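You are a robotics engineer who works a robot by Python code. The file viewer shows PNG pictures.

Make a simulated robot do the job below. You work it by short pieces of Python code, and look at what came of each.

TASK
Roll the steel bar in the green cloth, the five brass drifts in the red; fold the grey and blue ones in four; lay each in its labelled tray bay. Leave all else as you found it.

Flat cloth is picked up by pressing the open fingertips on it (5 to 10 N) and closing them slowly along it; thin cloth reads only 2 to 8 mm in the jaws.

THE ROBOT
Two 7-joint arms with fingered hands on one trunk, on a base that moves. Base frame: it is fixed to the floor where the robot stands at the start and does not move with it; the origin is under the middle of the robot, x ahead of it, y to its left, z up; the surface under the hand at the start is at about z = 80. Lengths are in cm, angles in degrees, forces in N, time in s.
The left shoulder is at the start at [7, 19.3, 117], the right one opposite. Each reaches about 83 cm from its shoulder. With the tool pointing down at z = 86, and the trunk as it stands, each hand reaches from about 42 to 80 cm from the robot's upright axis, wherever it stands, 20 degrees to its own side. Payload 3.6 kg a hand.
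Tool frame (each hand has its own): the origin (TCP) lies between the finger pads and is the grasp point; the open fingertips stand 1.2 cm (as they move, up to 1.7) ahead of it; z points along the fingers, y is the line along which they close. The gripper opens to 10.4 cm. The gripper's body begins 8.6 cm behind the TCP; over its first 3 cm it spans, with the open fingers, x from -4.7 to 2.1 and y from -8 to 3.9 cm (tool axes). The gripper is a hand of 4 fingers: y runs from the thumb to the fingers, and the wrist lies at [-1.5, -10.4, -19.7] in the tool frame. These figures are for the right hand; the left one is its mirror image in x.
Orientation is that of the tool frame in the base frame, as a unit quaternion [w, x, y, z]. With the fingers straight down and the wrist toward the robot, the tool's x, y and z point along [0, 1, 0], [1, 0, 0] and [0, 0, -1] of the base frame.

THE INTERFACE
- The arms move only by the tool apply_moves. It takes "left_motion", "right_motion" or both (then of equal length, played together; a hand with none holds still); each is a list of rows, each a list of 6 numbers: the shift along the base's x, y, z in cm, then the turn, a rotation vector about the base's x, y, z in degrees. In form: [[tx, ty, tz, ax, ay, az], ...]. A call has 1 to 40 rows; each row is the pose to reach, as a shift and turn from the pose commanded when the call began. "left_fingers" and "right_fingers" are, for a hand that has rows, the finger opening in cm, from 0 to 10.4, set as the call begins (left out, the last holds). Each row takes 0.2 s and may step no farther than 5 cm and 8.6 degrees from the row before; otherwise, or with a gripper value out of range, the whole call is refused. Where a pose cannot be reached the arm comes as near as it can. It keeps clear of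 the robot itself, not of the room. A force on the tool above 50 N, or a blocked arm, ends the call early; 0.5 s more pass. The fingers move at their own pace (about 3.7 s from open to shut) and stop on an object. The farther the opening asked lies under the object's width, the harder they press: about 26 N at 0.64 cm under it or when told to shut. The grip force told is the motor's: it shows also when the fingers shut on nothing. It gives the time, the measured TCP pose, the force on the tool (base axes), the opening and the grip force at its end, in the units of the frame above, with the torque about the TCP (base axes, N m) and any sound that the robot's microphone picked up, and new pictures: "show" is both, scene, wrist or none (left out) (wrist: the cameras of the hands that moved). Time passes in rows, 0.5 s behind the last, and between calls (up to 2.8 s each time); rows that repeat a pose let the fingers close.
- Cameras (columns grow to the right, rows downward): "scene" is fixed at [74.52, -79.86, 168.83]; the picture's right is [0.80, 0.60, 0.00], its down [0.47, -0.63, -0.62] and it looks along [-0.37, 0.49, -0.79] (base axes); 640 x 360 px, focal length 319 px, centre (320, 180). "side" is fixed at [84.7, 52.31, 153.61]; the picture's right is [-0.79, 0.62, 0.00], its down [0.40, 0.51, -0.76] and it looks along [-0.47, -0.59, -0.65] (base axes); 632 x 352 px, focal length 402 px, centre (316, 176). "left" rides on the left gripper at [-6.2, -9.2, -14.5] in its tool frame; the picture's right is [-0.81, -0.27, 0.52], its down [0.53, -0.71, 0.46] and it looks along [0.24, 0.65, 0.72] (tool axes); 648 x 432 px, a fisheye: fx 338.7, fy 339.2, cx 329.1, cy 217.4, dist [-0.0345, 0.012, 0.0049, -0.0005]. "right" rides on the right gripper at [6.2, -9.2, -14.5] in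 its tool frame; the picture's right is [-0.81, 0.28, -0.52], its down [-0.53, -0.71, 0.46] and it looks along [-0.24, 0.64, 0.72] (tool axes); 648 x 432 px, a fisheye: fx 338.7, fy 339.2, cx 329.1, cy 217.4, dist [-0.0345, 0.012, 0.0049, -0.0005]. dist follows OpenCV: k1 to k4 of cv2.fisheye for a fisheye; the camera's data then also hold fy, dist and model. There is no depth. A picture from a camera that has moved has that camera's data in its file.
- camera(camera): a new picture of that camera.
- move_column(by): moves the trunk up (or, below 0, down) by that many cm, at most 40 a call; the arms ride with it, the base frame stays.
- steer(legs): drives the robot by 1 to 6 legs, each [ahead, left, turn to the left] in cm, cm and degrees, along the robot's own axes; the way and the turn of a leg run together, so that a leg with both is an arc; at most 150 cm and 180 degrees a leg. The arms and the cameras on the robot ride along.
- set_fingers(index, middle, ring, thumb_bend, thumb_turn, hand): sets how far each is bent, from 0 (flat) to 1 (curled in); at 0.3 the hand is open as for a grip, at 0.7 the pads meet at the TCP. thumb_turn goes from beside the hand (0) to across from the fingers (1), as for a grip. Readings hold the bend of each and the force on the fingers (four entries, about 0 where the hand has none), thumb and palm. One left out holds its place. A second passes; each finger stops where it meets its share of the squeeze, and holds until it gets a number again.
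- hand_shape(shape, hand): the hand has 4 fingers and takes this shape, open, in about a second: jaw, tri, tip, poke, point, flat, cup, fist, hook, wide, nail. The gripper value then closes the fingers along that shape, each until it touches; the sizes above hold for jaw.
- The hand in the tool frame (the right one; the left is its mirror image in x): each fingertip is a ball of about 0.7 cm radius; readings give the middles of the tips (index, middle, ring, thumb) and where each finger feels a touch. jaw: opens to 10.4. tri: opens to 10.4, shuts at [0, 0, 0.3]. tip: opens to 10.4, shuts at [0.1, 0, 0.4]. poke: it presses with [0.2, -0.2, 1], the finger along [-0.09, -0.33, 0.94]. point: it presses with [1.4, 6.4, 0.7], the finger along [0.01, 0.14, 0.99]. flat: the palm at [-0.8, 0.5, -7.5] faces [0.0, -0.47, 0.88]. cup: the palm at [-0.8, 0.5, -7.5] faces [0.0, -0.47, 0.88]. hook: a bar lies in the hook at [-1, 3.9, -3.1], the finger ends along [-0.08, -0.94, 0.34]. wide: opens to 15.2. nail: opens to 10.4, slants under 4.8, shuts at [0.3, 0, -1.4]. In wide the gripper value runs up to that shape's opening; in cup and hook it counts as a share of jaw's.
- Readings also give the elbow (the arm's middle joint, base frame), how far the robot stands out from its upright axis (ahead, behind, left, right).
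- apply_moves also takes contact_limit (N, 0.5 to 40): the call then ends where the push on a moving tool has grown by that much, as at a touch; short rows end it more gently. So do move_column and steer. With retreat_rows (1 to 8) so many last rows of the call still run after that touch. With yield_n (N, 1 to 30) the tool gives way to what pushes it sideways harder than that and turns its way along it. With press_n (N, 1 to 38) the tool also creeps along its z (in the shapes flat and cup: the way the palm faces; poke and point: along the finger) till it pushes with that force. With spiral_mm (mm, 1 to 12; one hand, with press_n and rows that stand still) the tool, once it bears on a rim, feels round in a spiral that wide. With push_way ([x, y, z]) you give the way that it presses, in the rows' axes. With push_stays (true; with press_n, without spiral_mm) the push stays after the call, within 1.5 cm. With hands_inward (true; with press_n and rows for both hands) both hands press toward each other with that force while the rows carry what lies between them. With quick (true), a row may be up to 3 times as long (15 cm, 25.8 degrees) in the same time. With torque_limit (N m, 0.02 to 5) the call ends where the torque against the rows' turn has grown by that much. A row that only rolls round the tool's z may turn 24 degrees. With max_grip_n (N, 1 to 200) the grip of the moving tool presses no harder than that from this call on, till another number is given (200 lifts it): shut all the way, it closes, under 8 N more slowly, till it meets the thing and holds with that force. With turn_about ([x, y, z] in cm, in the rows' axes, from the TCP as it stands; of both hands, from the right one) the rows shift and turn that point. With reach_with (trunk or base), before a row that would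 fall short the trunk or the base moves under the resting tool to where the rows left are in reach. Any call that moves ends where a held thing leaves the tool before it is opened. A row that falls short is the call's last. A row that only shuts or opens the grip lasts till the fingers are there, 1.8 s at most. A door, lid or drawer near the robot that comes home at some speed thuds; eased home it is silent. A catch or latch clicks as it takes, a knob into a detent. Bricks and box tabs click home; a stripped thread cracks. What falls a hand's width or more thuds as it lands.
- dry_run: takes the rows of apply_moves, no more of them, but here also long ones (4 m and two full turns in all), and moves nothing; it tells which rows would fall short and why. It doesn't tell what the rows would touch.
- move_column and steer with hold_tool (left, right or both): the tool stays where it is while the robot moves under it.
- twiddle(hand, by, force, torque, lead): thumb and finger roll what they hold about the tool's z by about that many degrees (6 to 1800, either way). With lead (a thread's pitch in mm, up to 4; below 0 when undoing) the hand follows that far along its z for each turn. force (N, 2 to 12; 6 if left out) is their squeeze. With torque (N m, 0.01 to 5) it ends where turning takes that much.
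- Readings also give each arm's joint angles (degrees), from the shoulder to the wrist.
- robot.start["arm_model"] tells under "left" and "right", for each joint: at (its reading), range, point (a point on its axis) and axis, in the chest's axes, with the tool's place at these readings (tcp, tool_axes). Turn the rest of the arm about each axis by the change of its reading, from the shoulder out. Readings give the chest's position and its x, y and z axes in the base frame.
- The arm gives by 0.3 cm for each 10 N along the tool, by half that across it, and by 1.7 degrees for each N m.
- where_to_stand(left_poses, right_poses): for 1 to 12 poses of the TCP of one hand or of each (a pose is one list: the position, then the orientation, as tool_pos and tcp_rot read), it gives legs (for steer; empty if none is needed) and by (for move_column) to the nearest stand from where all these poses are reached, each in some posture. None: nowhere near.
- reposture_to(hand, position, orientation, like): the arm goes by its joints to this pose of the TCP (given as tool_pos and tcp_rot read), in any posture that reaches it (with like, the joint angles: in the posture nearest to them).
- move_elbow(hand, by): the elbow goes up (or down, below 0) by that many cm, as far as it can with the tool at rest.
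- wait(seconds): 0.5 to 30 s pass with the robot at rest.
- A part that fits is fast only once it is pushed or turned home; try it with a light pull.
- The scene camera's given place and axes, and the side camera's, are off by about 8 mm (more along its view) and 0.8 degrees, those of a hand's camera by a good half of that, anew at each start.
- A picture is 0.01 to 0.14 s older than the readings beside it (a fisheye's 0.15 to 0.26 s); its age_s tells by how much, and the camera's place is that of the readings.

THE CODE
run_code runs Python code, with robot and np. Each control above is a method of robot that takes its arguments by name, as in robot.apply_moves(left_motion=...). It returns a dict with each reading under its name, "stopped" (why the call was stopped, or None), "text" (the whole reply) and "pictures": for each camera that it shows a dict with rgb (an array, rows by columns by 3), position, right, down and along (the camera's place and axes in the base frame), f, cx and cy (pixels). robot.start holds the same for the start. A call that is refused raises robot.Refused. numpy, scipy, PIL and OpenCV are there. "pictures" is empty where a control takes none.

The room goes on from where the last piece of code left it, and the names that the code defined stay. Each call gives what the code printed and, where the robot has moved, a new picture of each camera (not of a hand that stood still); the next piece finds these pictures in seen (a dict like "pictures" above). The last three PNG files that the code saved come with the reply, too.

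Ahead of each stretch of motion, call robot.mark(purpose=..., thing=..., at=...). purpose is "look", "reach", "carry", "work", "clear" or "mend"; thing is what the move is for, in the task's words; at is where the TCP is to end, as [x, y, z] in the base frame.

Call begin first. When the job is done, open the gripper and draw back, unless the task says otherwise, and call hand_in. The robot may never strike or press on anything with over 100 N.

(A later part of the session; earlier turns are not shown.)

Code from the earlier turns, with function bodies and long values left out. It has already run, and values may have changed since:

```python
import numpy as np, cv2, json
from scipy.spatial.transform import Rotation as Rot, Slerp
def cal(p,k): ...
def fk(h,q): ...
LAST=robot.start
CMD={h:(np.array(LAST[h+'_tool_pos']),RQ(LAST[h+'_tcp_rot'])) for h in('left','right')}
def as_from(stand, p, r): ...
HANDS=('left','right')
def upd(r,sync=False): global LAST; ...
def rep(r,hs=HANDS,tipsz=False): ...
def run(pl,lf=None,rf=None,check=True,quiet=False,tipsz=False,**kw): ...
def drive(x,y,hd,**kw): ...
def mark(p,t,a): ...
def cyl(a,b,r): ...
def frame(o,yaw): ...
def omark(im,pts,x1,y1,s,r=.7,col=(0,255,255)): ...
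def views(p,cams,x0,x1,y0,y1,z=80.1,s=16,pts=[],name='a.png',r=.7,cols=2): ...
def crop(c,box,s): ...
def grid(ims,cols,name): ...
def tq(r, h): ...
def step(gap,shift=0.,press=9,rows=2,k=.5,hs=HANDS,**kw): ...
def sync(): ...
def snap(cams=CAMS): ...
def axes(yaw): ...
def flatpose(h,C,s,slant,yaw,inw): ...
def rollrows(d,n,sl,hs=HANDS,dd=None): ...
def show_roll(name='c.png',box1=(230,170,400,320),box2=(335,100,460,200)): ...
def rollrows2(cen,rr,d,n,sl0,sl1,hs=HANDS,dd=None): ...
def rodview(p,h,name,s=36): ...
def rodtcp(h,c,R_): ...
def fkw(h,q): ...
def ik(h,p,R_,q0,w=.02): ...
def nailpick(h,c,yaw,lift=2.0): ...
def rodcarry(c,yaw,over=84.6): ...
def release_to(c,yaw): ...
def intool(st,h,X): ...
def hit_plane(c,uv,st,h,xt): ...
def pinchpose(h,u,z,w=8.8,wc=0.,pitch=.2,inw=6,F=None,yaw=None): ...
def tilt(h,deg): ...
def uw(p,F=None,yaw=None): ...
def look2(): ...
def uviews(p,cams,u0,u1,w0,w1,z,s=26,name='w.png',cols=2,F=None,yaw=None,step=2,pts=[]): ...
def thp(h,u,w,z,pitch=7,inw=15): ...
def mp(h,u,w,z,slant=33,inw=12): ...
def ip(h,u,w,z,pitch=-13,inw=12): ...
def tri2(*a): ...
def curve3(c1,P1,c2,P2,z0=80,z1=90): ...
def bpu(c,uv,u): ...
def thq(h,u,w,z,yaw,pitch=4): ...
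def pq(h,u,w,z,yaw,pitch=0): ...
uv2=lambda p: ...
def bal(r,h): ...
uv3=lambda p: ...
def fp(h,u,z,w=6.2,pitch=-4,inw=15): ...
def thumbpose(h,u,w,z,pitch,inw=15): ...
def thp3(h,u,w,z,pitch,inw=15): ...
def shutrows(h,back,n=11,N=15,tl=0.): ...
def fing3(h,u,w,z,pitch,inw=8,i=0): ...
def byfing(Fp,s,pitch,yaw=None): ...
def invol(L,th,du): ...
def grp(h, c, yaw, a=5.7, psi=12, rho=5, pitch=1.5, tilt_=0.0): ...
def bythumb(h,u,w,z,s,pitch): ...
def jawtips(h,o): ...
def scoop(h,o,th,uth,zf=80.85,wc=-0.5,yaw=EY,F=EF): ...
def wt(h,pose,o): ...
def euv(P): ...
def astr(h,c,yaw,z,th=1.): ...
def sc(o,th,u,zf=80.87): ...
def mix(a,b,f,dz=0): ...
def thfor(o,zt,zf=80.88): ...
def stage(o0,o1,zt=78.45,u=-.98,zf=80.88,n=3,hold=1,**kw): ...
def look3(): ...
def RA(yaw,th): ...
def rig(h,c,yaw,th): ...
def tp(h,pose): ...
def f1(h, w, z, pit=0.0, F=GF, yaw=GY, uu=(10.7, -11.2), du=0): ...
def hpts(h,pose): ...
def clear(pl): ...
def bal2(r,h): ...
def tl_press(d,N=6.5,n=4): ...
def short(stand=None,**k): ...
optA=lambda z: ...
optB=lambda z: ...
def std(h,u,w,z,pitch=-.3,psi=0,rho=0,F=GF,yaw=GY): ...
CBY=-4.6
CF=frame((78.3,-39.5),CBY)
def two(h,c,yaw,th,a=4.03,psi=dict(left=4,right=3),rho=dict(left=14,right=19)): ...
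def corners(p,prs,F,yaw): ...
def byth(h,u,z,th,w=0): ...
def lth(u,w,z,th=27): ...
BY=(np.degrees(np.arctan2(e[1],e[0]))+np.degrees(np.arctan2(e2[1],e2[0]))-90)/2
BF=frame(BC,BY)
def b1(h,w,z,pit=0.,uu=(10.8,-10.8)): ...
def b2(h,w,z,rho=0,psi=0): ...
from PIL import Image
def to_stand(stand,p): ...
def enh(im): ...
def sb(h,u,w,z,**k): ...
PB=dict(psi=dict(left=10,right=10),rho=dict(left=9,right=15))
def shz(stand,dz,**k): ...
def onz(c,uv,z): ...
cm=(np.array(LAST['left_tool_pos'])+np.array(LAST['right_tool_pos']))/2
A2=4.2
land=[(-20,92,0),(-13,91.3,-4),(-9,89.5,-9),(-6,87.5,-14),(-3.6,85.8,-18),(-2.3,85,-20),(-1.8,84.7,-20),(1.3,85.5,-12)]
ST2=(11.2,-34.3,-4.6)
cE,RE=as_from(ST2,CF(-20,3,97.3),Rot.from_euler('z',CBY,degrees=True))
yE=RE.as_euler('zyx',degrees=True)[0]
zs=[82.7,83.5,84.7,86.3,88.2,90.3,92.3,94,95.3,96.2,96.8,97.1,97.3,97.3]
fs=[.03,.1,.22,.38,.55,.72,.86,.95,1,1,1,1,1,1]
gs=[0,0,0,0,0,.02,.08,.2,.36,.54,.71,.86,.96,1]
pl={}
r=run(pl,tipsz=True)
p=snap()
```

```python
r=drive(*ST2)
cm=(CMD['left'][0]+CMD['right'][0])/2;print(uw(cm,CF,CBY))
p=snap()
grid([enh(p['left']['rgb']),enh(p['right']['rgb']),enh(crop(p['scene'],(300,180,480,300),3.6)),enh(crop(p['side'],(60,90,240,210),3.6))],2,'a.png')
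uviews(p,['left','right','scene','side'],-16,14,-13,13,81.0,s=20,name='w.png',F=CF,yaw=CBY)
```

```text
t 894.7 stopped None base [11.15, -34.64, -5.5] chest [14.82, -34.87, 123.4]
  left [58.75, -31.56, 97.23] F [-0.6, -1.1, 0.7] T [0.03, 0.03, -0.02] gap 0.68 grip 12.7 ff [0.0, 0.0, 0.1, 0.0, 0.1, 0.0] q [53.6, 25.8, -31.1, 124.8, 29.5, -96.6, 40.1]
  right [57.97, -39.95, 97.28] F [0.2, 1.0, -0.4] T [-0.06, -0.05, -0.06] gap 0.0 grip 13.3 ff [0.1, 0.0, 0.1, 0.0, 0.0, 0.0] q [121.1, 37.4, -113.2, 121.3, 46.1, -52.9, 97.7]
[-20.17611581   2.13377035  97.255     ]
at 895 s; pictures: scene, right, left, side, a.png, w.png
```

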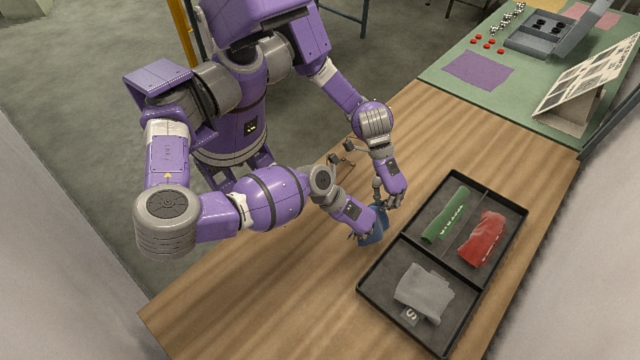

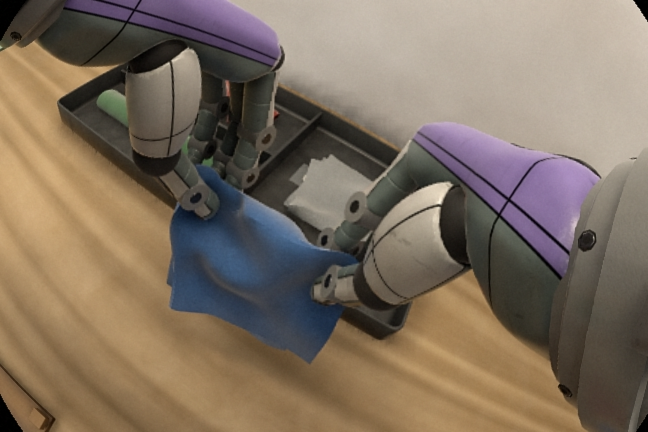

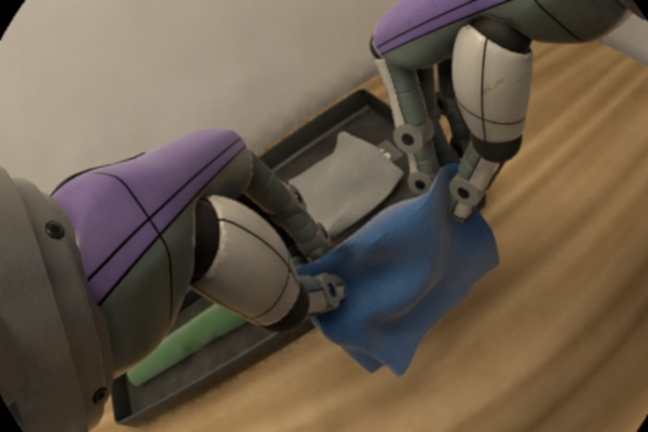

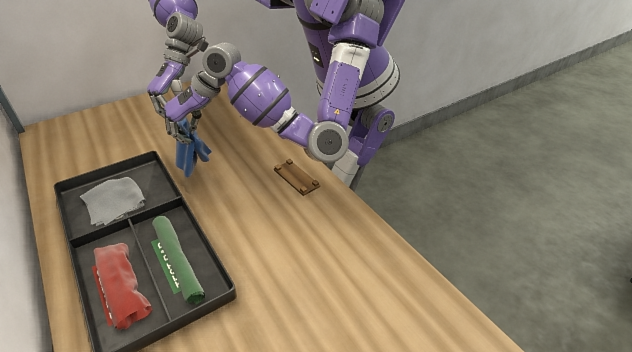

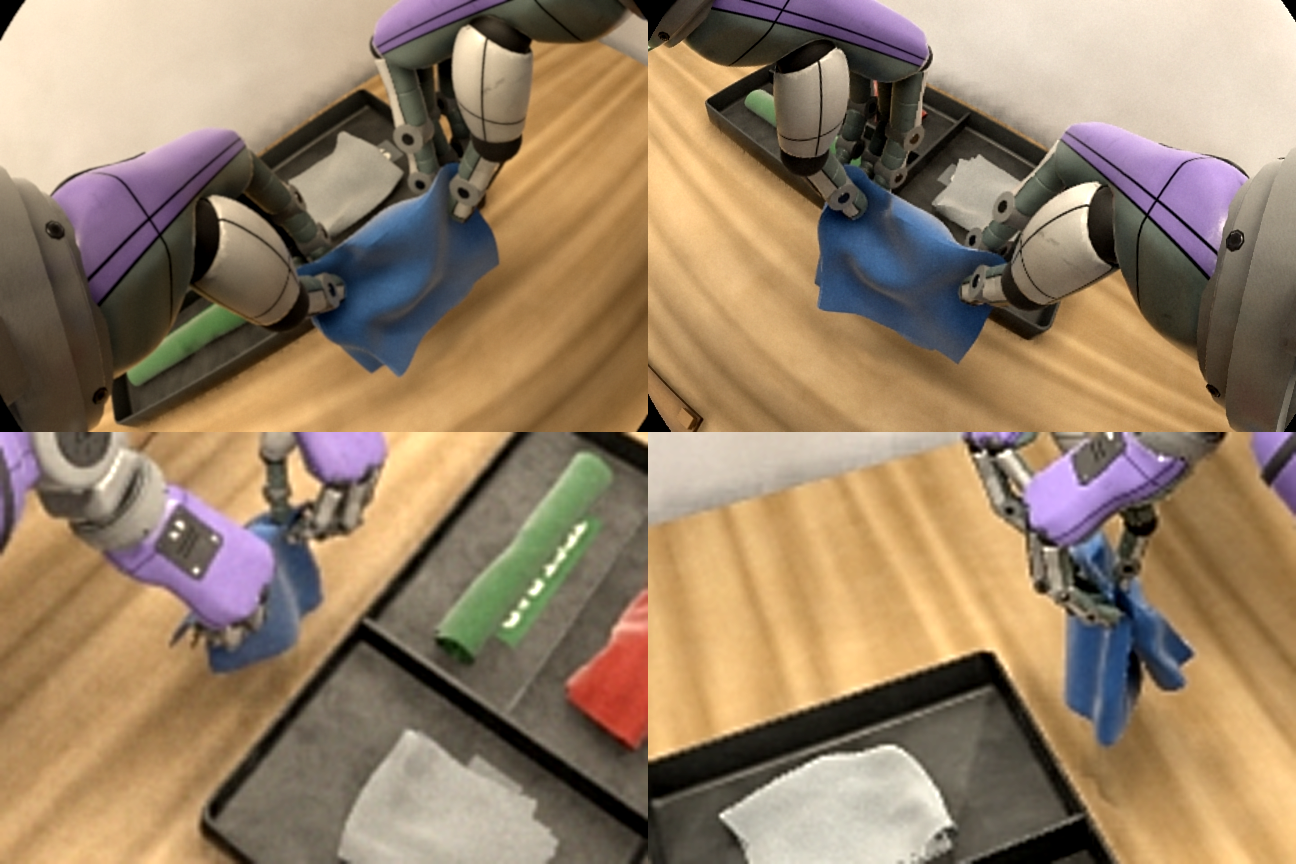

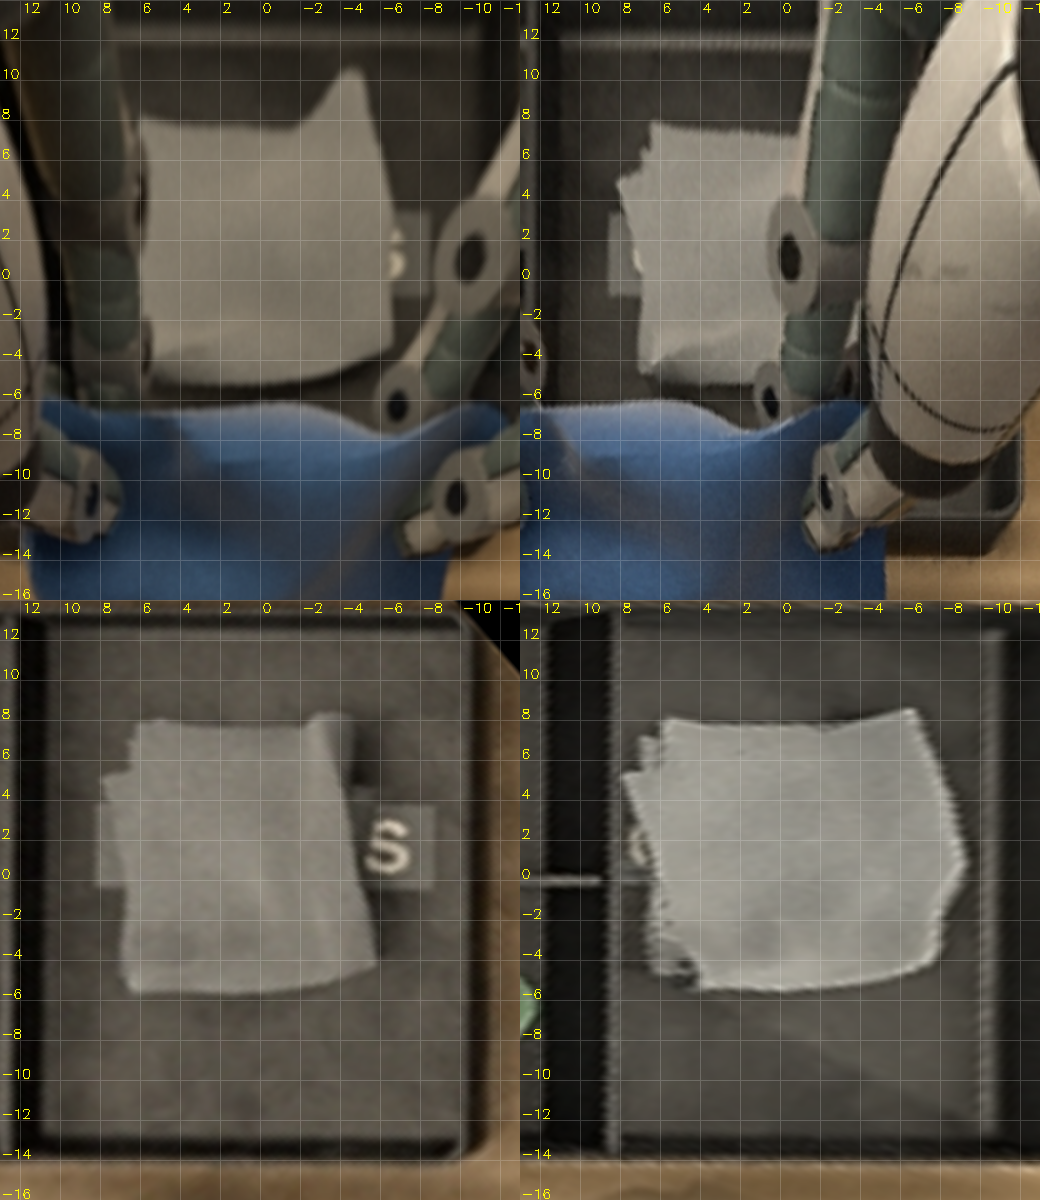

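```python
corners(p,[((402,377),(172,310)),((498,263),(312,362)),((375,373),(168,286))],CF,CBY)
cS,cD=cal(p,'scene'),cal(p,'side')
sc=lambda x,y:(300+x/3.6,180+(y-432)/3.6); sd=lambda x,y:(60+(x-648)/3.6,90+(y-432)/3.6)
for nm,a,b in(('far ridge',sc(322,603),sd(1105,745)),('far open',sc(213,672),sd(1067,705)),('far mid',sc(297,645),sd(1075,713))):
    X,e=tri2((cS,a),(cD,b));print(nm,uw(X,CF,CBY).round(2),e)
X,e=tri2((cal(p,'left'),(375,373)),(cD,sd(1105,745)));print(uw(X,CF,CBY).round(2),e)
X,e=tri2((cal(p,'left'),(402,377)),(cD,sd(1180,688)));print(uw(X,CF,CBY).round(2),e)
Image.fromarray(enh(crop(p['side'],(150,100,240,190),10))).save('a.png')
Image.fromarray(enh(crop(p['scene'],(330,185,410,265),11))).save('b.png')
```

```text
[-25.08   6.11  90.06] [0.14 0.14]
[-22.5   -3.98  89.5 ] [0.17 0.17]
[-23.8    7.5   90.01] [0.13 0.13]
far ridge [-16.32   8.57  86.32] [np.float64(0.21), np.float64(0.21)]
far open [-18.04  -1.3   83.77] [np.float64(1.63), np.float64(1.63)]
far mid [-15.72   3.98  86.42] [np.float64(0.24), np.float64(0.24)]
[-19.56   7.57  84.21] [np.float64(2.88), np.float64(2.88)]
[-23.93   6.23  86.72] [np.float64(0.61), np.float64(0.61)]
at 895 s; pictures: a.png, b.png
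```

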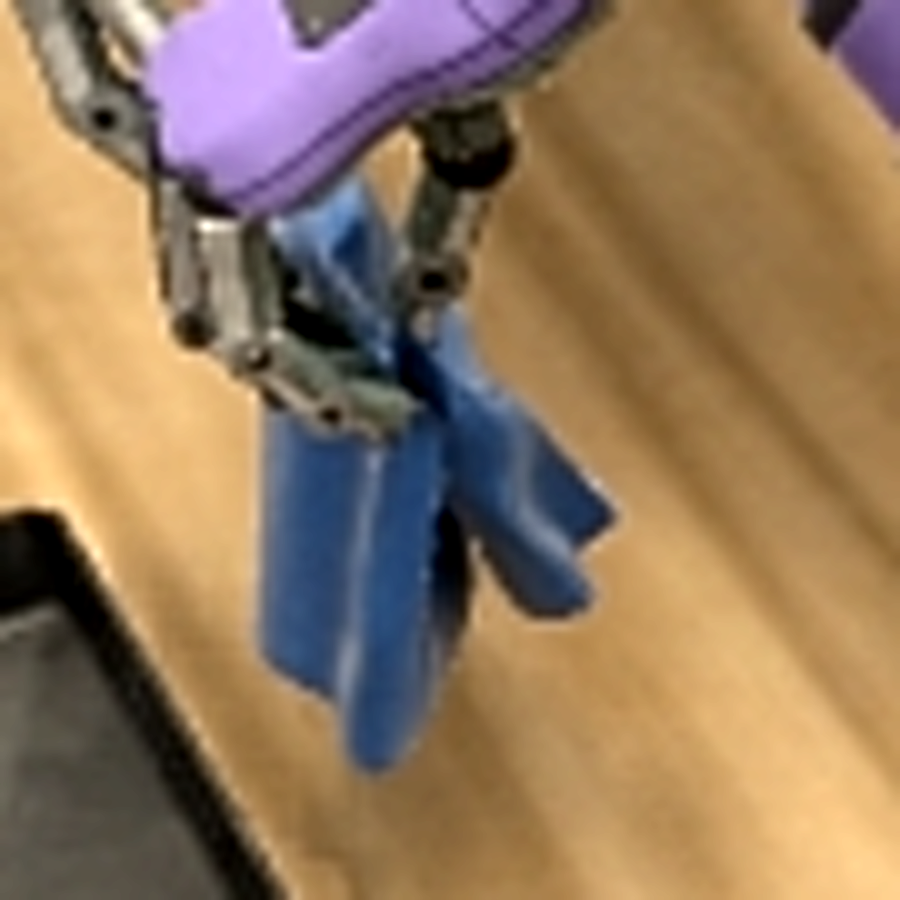

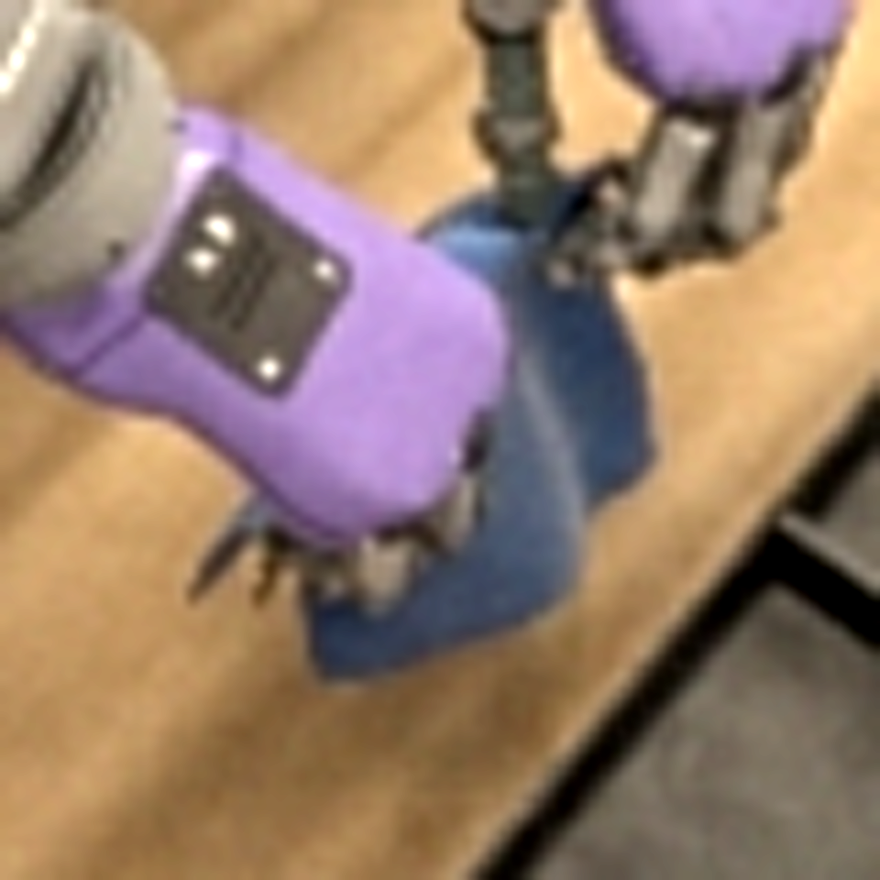

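```python
r=robot.move_column(by=-5);upd(r,True);rep(r);print(r['left_elbow'],r['right_elbow'])
cm=(CMD['left'][0]+CMD['right'][0])/2;print(uw(cm,CF,CBY))
for h in HANDS: print((CMD[h][1]*two(h,cm,CBY,0,a=4.2,**PB)[1].inv()).as_rotvec(degrees=True).round(1))
```

```text
t 896.6 stopped None base [11.16, -34.65, -5.5] chest [16.28, -35.03, 118.2]
  left [58.72, -31.57, 92.35] F [-0.4, -0.9, 0.8] T [0.02, 0.06, -0.04] gap 0.68 grip 13.3 ff [0.0, 0.1, 0.1, 0.0, 0.0, 0.0] q [54.9, 21.1, -26.2, 128.0, 26.2, -101.5, 35.8]
  right [57.96, -39.97, 92.35] F [0.2, 0.9, 0.1] T [-0.08, -0.02, -0.05] gap 0.0 grip 12.2 ff [0.0, 0.1, 0.0, 0.1, 0.1, 0.0] q [83.5, 37.2, -64.2, 124.4, 40.2, -80.1, 70.8]
[36.4, -7.5, 92.1] [37.2, -73.1, 103.4]
[-20.1948484    2.11721469  92.35      ]
[-0.2 -0.4 -0.5]
[ 0.1  0.  -0.4]
at 897 s; pictures: scene, right, left, side
```

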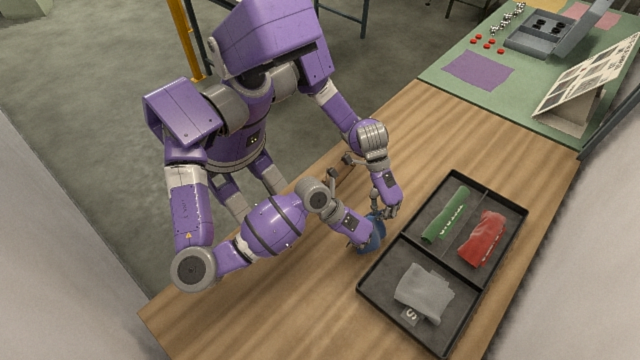

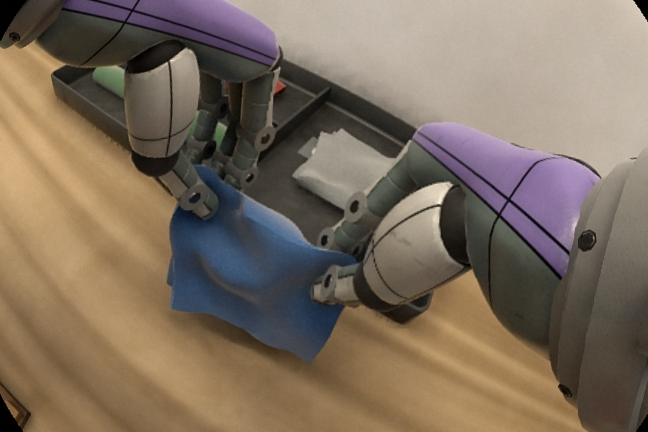

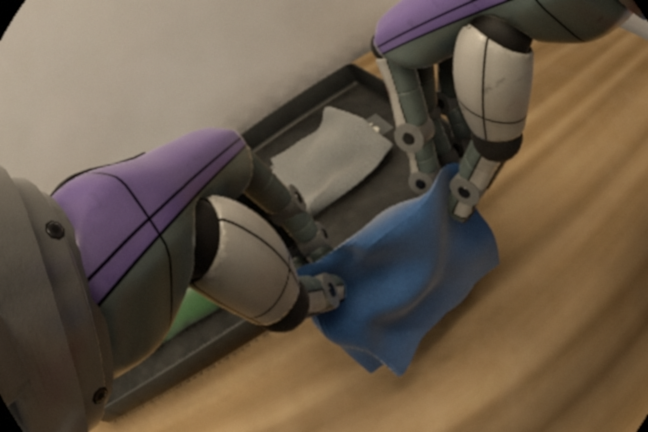

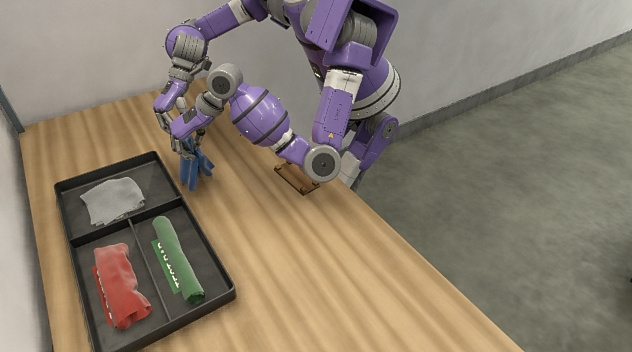

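```python
def PBf(f): return dict(psi=dict(left=10,right=10),rho=dict(left=9+2*f,right=15-4*f))
way=[(-19.7,92.2,-.5),(-18.5,91.9,-2.5),(-16.7,91.4,-5.5),(-14.6,90.9,-8.5),(-12.4,90.3,-11.5),(-10.3,89.6,-14.5),(-8.3,88.8,-17),(-6.5,88.0,-19),(-4.9,87.2,-20.5),(-3.5,86.5,-21.5),(-2.4,85.9,-22),(-1.6,85.45,-22),(-1.15,85.2,-22),(-1.0,85.15,-22)]
pl={h:[two(h,CF(u,2.15+.6*min(1,i/4),z),CBY,th,a=4.19,**PBf(min(1,i/10))) for i,(u,z,th) in enumerate(way)] for h in HANDS}
print(clear(pl));print(short(None,**{h:pl[h]+[two(h,CF(2.5,2.75,86),CBY,-14,a=4.19,**PBf(1))] for h in HANDS}))
assert min(clear(pl))>.8
mark('carry','blue cloth',pl['right'][-1][0])
r=run(pl,tipsz=True);print(r['left_elbow'],r['right_elbow'])
p=snap()
uviews(p,['left','right','scene','side'],-16,14,-13,13,81.0,s=20,name='w.png',F=CF,yaw=CBY)
grid([enh(crop(p['left'],(250,100,648,432),2)),enh(crop(p['right'],(0,100,398,432),2)),enh(crop(p['scene'],(340,220,454,315),7)),enh(crop(p['side'],(80,135,194,230),7))],2,'a.png')
```

```text
[1.6, 1.5, 1.5, 1.4, 1.4, 1.3, 1.3, 1.2, 1.1, 1.1, 1.0, 1.0, 1.0, 1.0]
['right hand would fall short: row 15 (row 15: the arm is stretched; short by 1.4 cm and 3.0 degrees; the last pose is in reach with the trunk moved by -5.0 cm; with reach_with the robot looks for a place from which the rows are in ']
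t 900.3 stopped None base [11.16, -34.65, -5.5] chest [16.28, -35.01, 118.18]
  left [77.85, -32.52, 85.08] F [-0.5, -0.6, 0.5] T [0.01, 0.0, 0.0] gap 0.68 grip 13.0 ff [0.1, 0.0, 0.1, 0.1, 0.0, 0.0] q [92.2, 4.2, -29.3, 35.5, 39.3, -79.1, 9.9]
    tips [[-0.5, 0.92, 0.27], [1.1, 0.85, 0.35], [2.78, 0.48, 0.02], [-0.19, -0.71, 0.1]] world [[78.48, -33.26, 84.61], [78.65, -31.73, 84.19], [78.72, -29.98, 84.23], [77.14, -32.54, 85.3]]
  right [77.14, -40.8, 85.13] F [-0.3, 0.4, -0.3] T [-0.05, -0.12, -0.05] gap 0.0 grip 12.9 ff [0.1, 0.1, 0.0, 0.1, 0.0, 0.0] q [102.7, -4.1, -59.8, 18.0, 66.4, -67.4, 13.1]
    tips [[1.08, 0.31, 0.52], [-1.11, 0.11, 0.48], [-2.81, 0.02, 0.17], [0.06, -0.9, 0.45]] world [[77.22, -39.61, 84.81], [77.07, -41.76, 84.39], [77.11, -43.49, 84.29], [76.14, -40.73, 85.08]]
[49.0, -17.8, 106.1] [46.9, -52.4, 110.6]
at 900 s; pictures: scene, right, left, side, w.png, a.png
```

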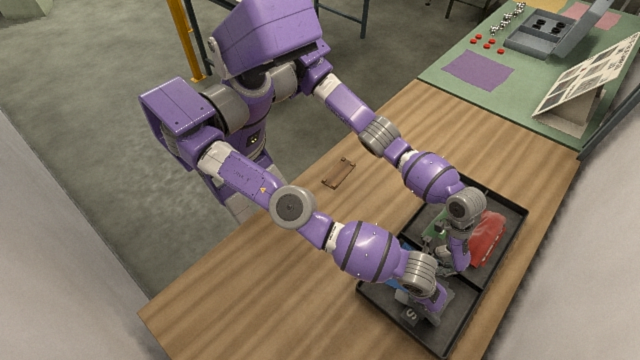

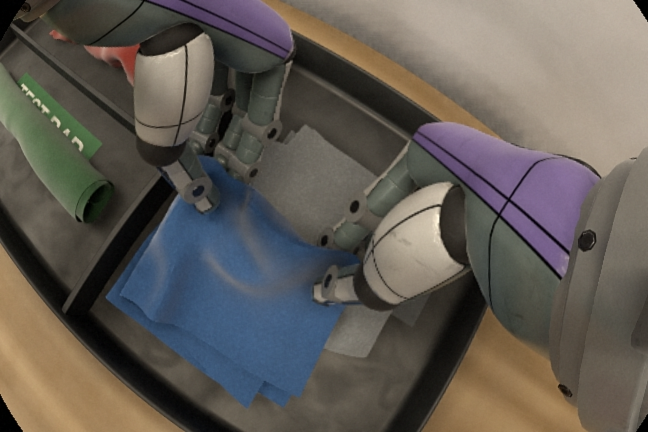

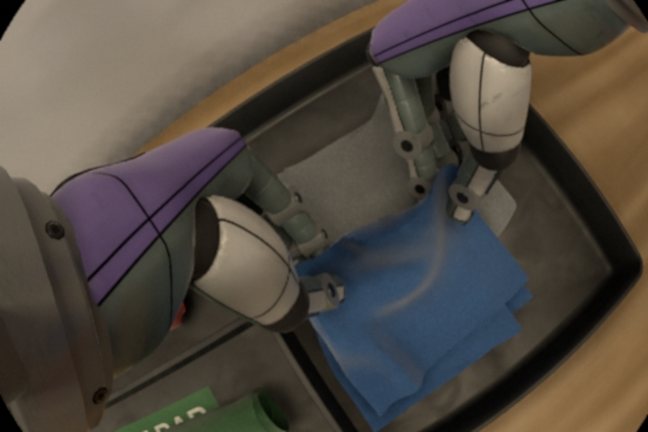

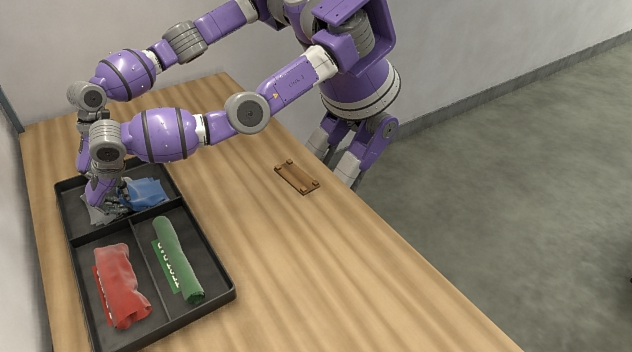

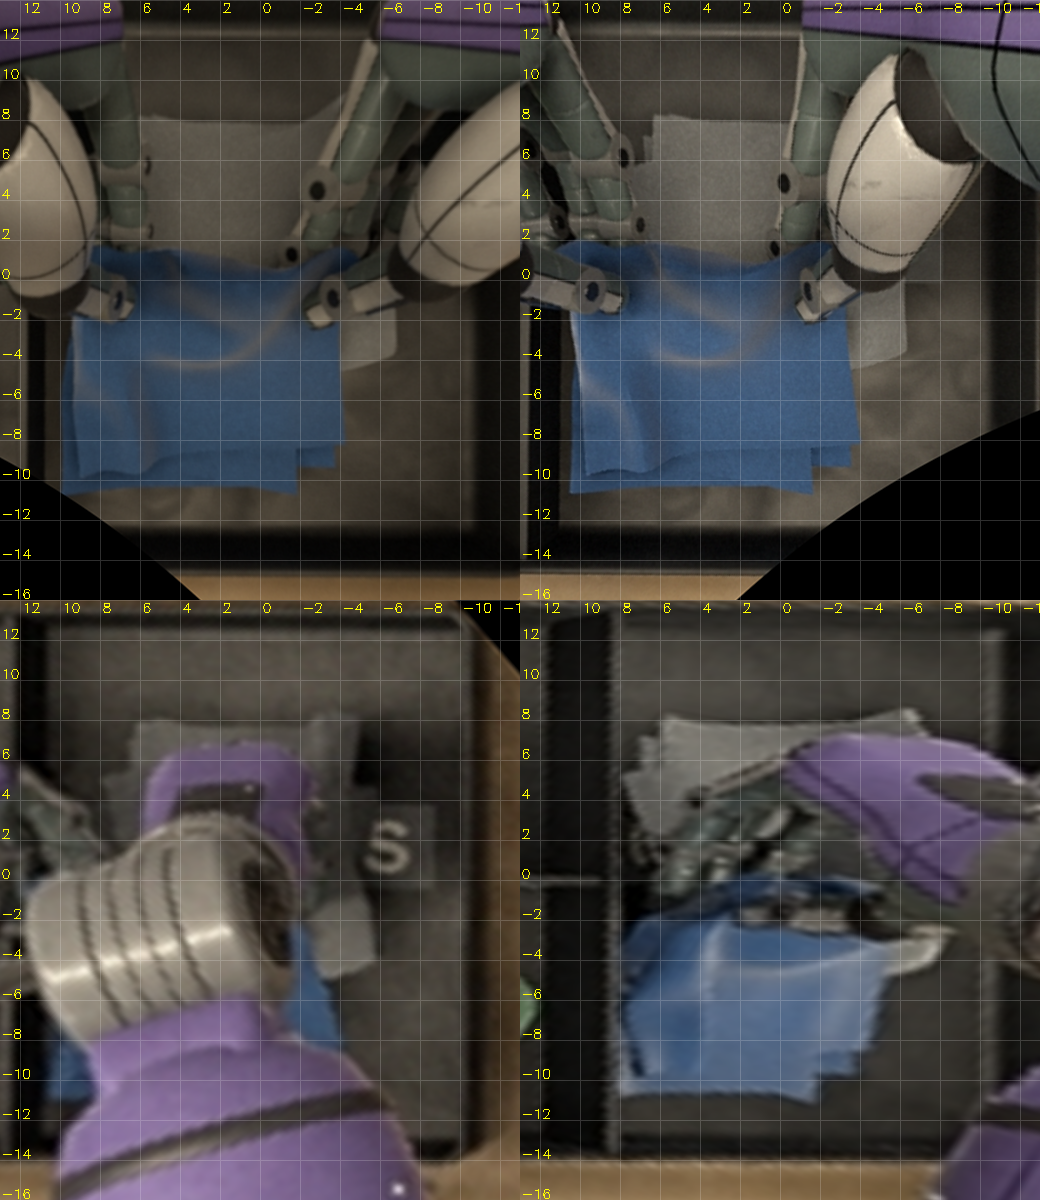

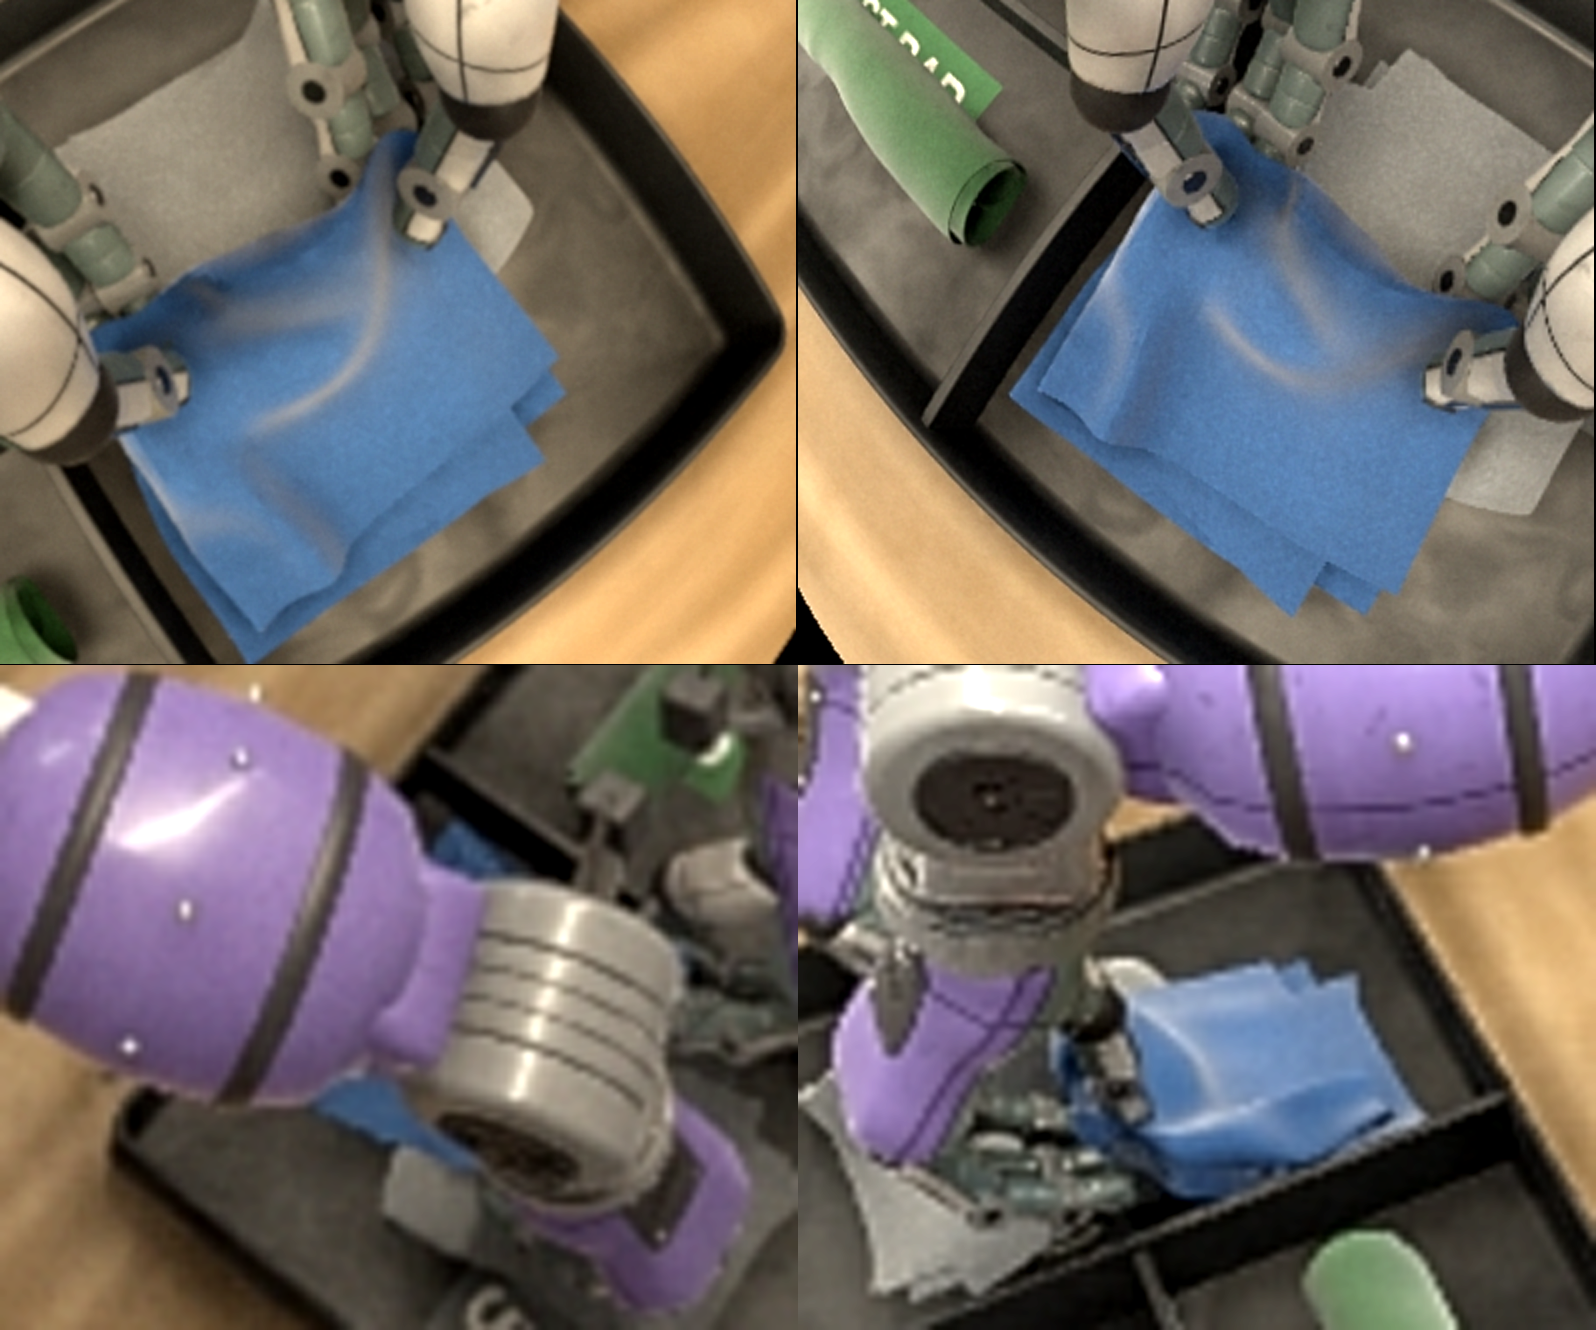

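```python
way=[(-1,85.1,-22),(-.95,85.1,-21.3),(-.8,85.15,-20),(-.5,85.25,-17.5),(0,85.4,-14),(.7,85.6,-10),(1.4,85.9,-5.5),(1.9,86.5,-1),(2.1,87.6,3),(2.0,88.8,5)]
pl={h:[two(h,CF(u,2.75,z),CBY,th,a=4.19,**PBf(1)) for u,z,th in way] for h in HANDS}
mark('clear','blue cloth',pl['right'][-1][0])
r=run(pl,lf=4.6,rf=4.6,tipsz=True)
p=snap()
uviews(p,['left','right','scene','side'],-16,14,-13,13,81.3,s=20,name='w.png',F=CF,yaw=CBY)
grid([enh(crop(p['left'],(250,100,648,432),2)),enh(crop(p['right'],(0,100,398,432),2)),enh(crop(p['scene'],(340,220,454,315),7)),enh(crop(p['side'],(80,135,194,230),7))],2,'a.png')
```

```text
t 903.6 stopped None base [11.16, -34.65, -5.5] chest [16.29, -35.03, 118.14]
  left [80.78, -32.69, 88.65] F [0.0, 0.4, 0.4] T [-0.01, 0.03, -0.03] gap 4.5 grip 0.1 ff [0.1, 0.0, 0.1, 0.0, 0.0, 0.0] q [77.2, 12.8, -29.4, 70.8, 29.8, -67.4, 17.6]
    tips [[-0.61, 3.03, 0.39], [1.07, 3.0, 0.34], [2.85, 3.08, -0.03], [-0.01, -3.15, 0.27]] world [[83.56, -34.09, 88.64], [83.97, -32.48, 88.4], [84.49, -30.74, 88.47], [77.75, -31.97, 88.11]]
  right [80.12, -41.04, 88.74] F [-0.4, 0.0, -0.1] T [-0.01, -0.07, -0.01] gap 4.5 grip 0.0 ff [0.0, 0.0, 0.0, 0.0, 0.1, 0.0] q [97.8, 16.9, -73.4, 65.0, 48.5, -52.0, 44.0]
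    tips [[0.55, 3.04, 0.4], [-1.08, 2.98, 0.38], [-2.7, 2.97, 0.1], [0.0, -3.12, 0.31]] world [[83.1, -40.14, 88.71], [83.22, -41.75, 88.45], [83.37, -43.38, 88.45], [77.05, -41.28, 88.16]]
at 904 s; pictures: scene, right, left, side, w.png, a.png
```

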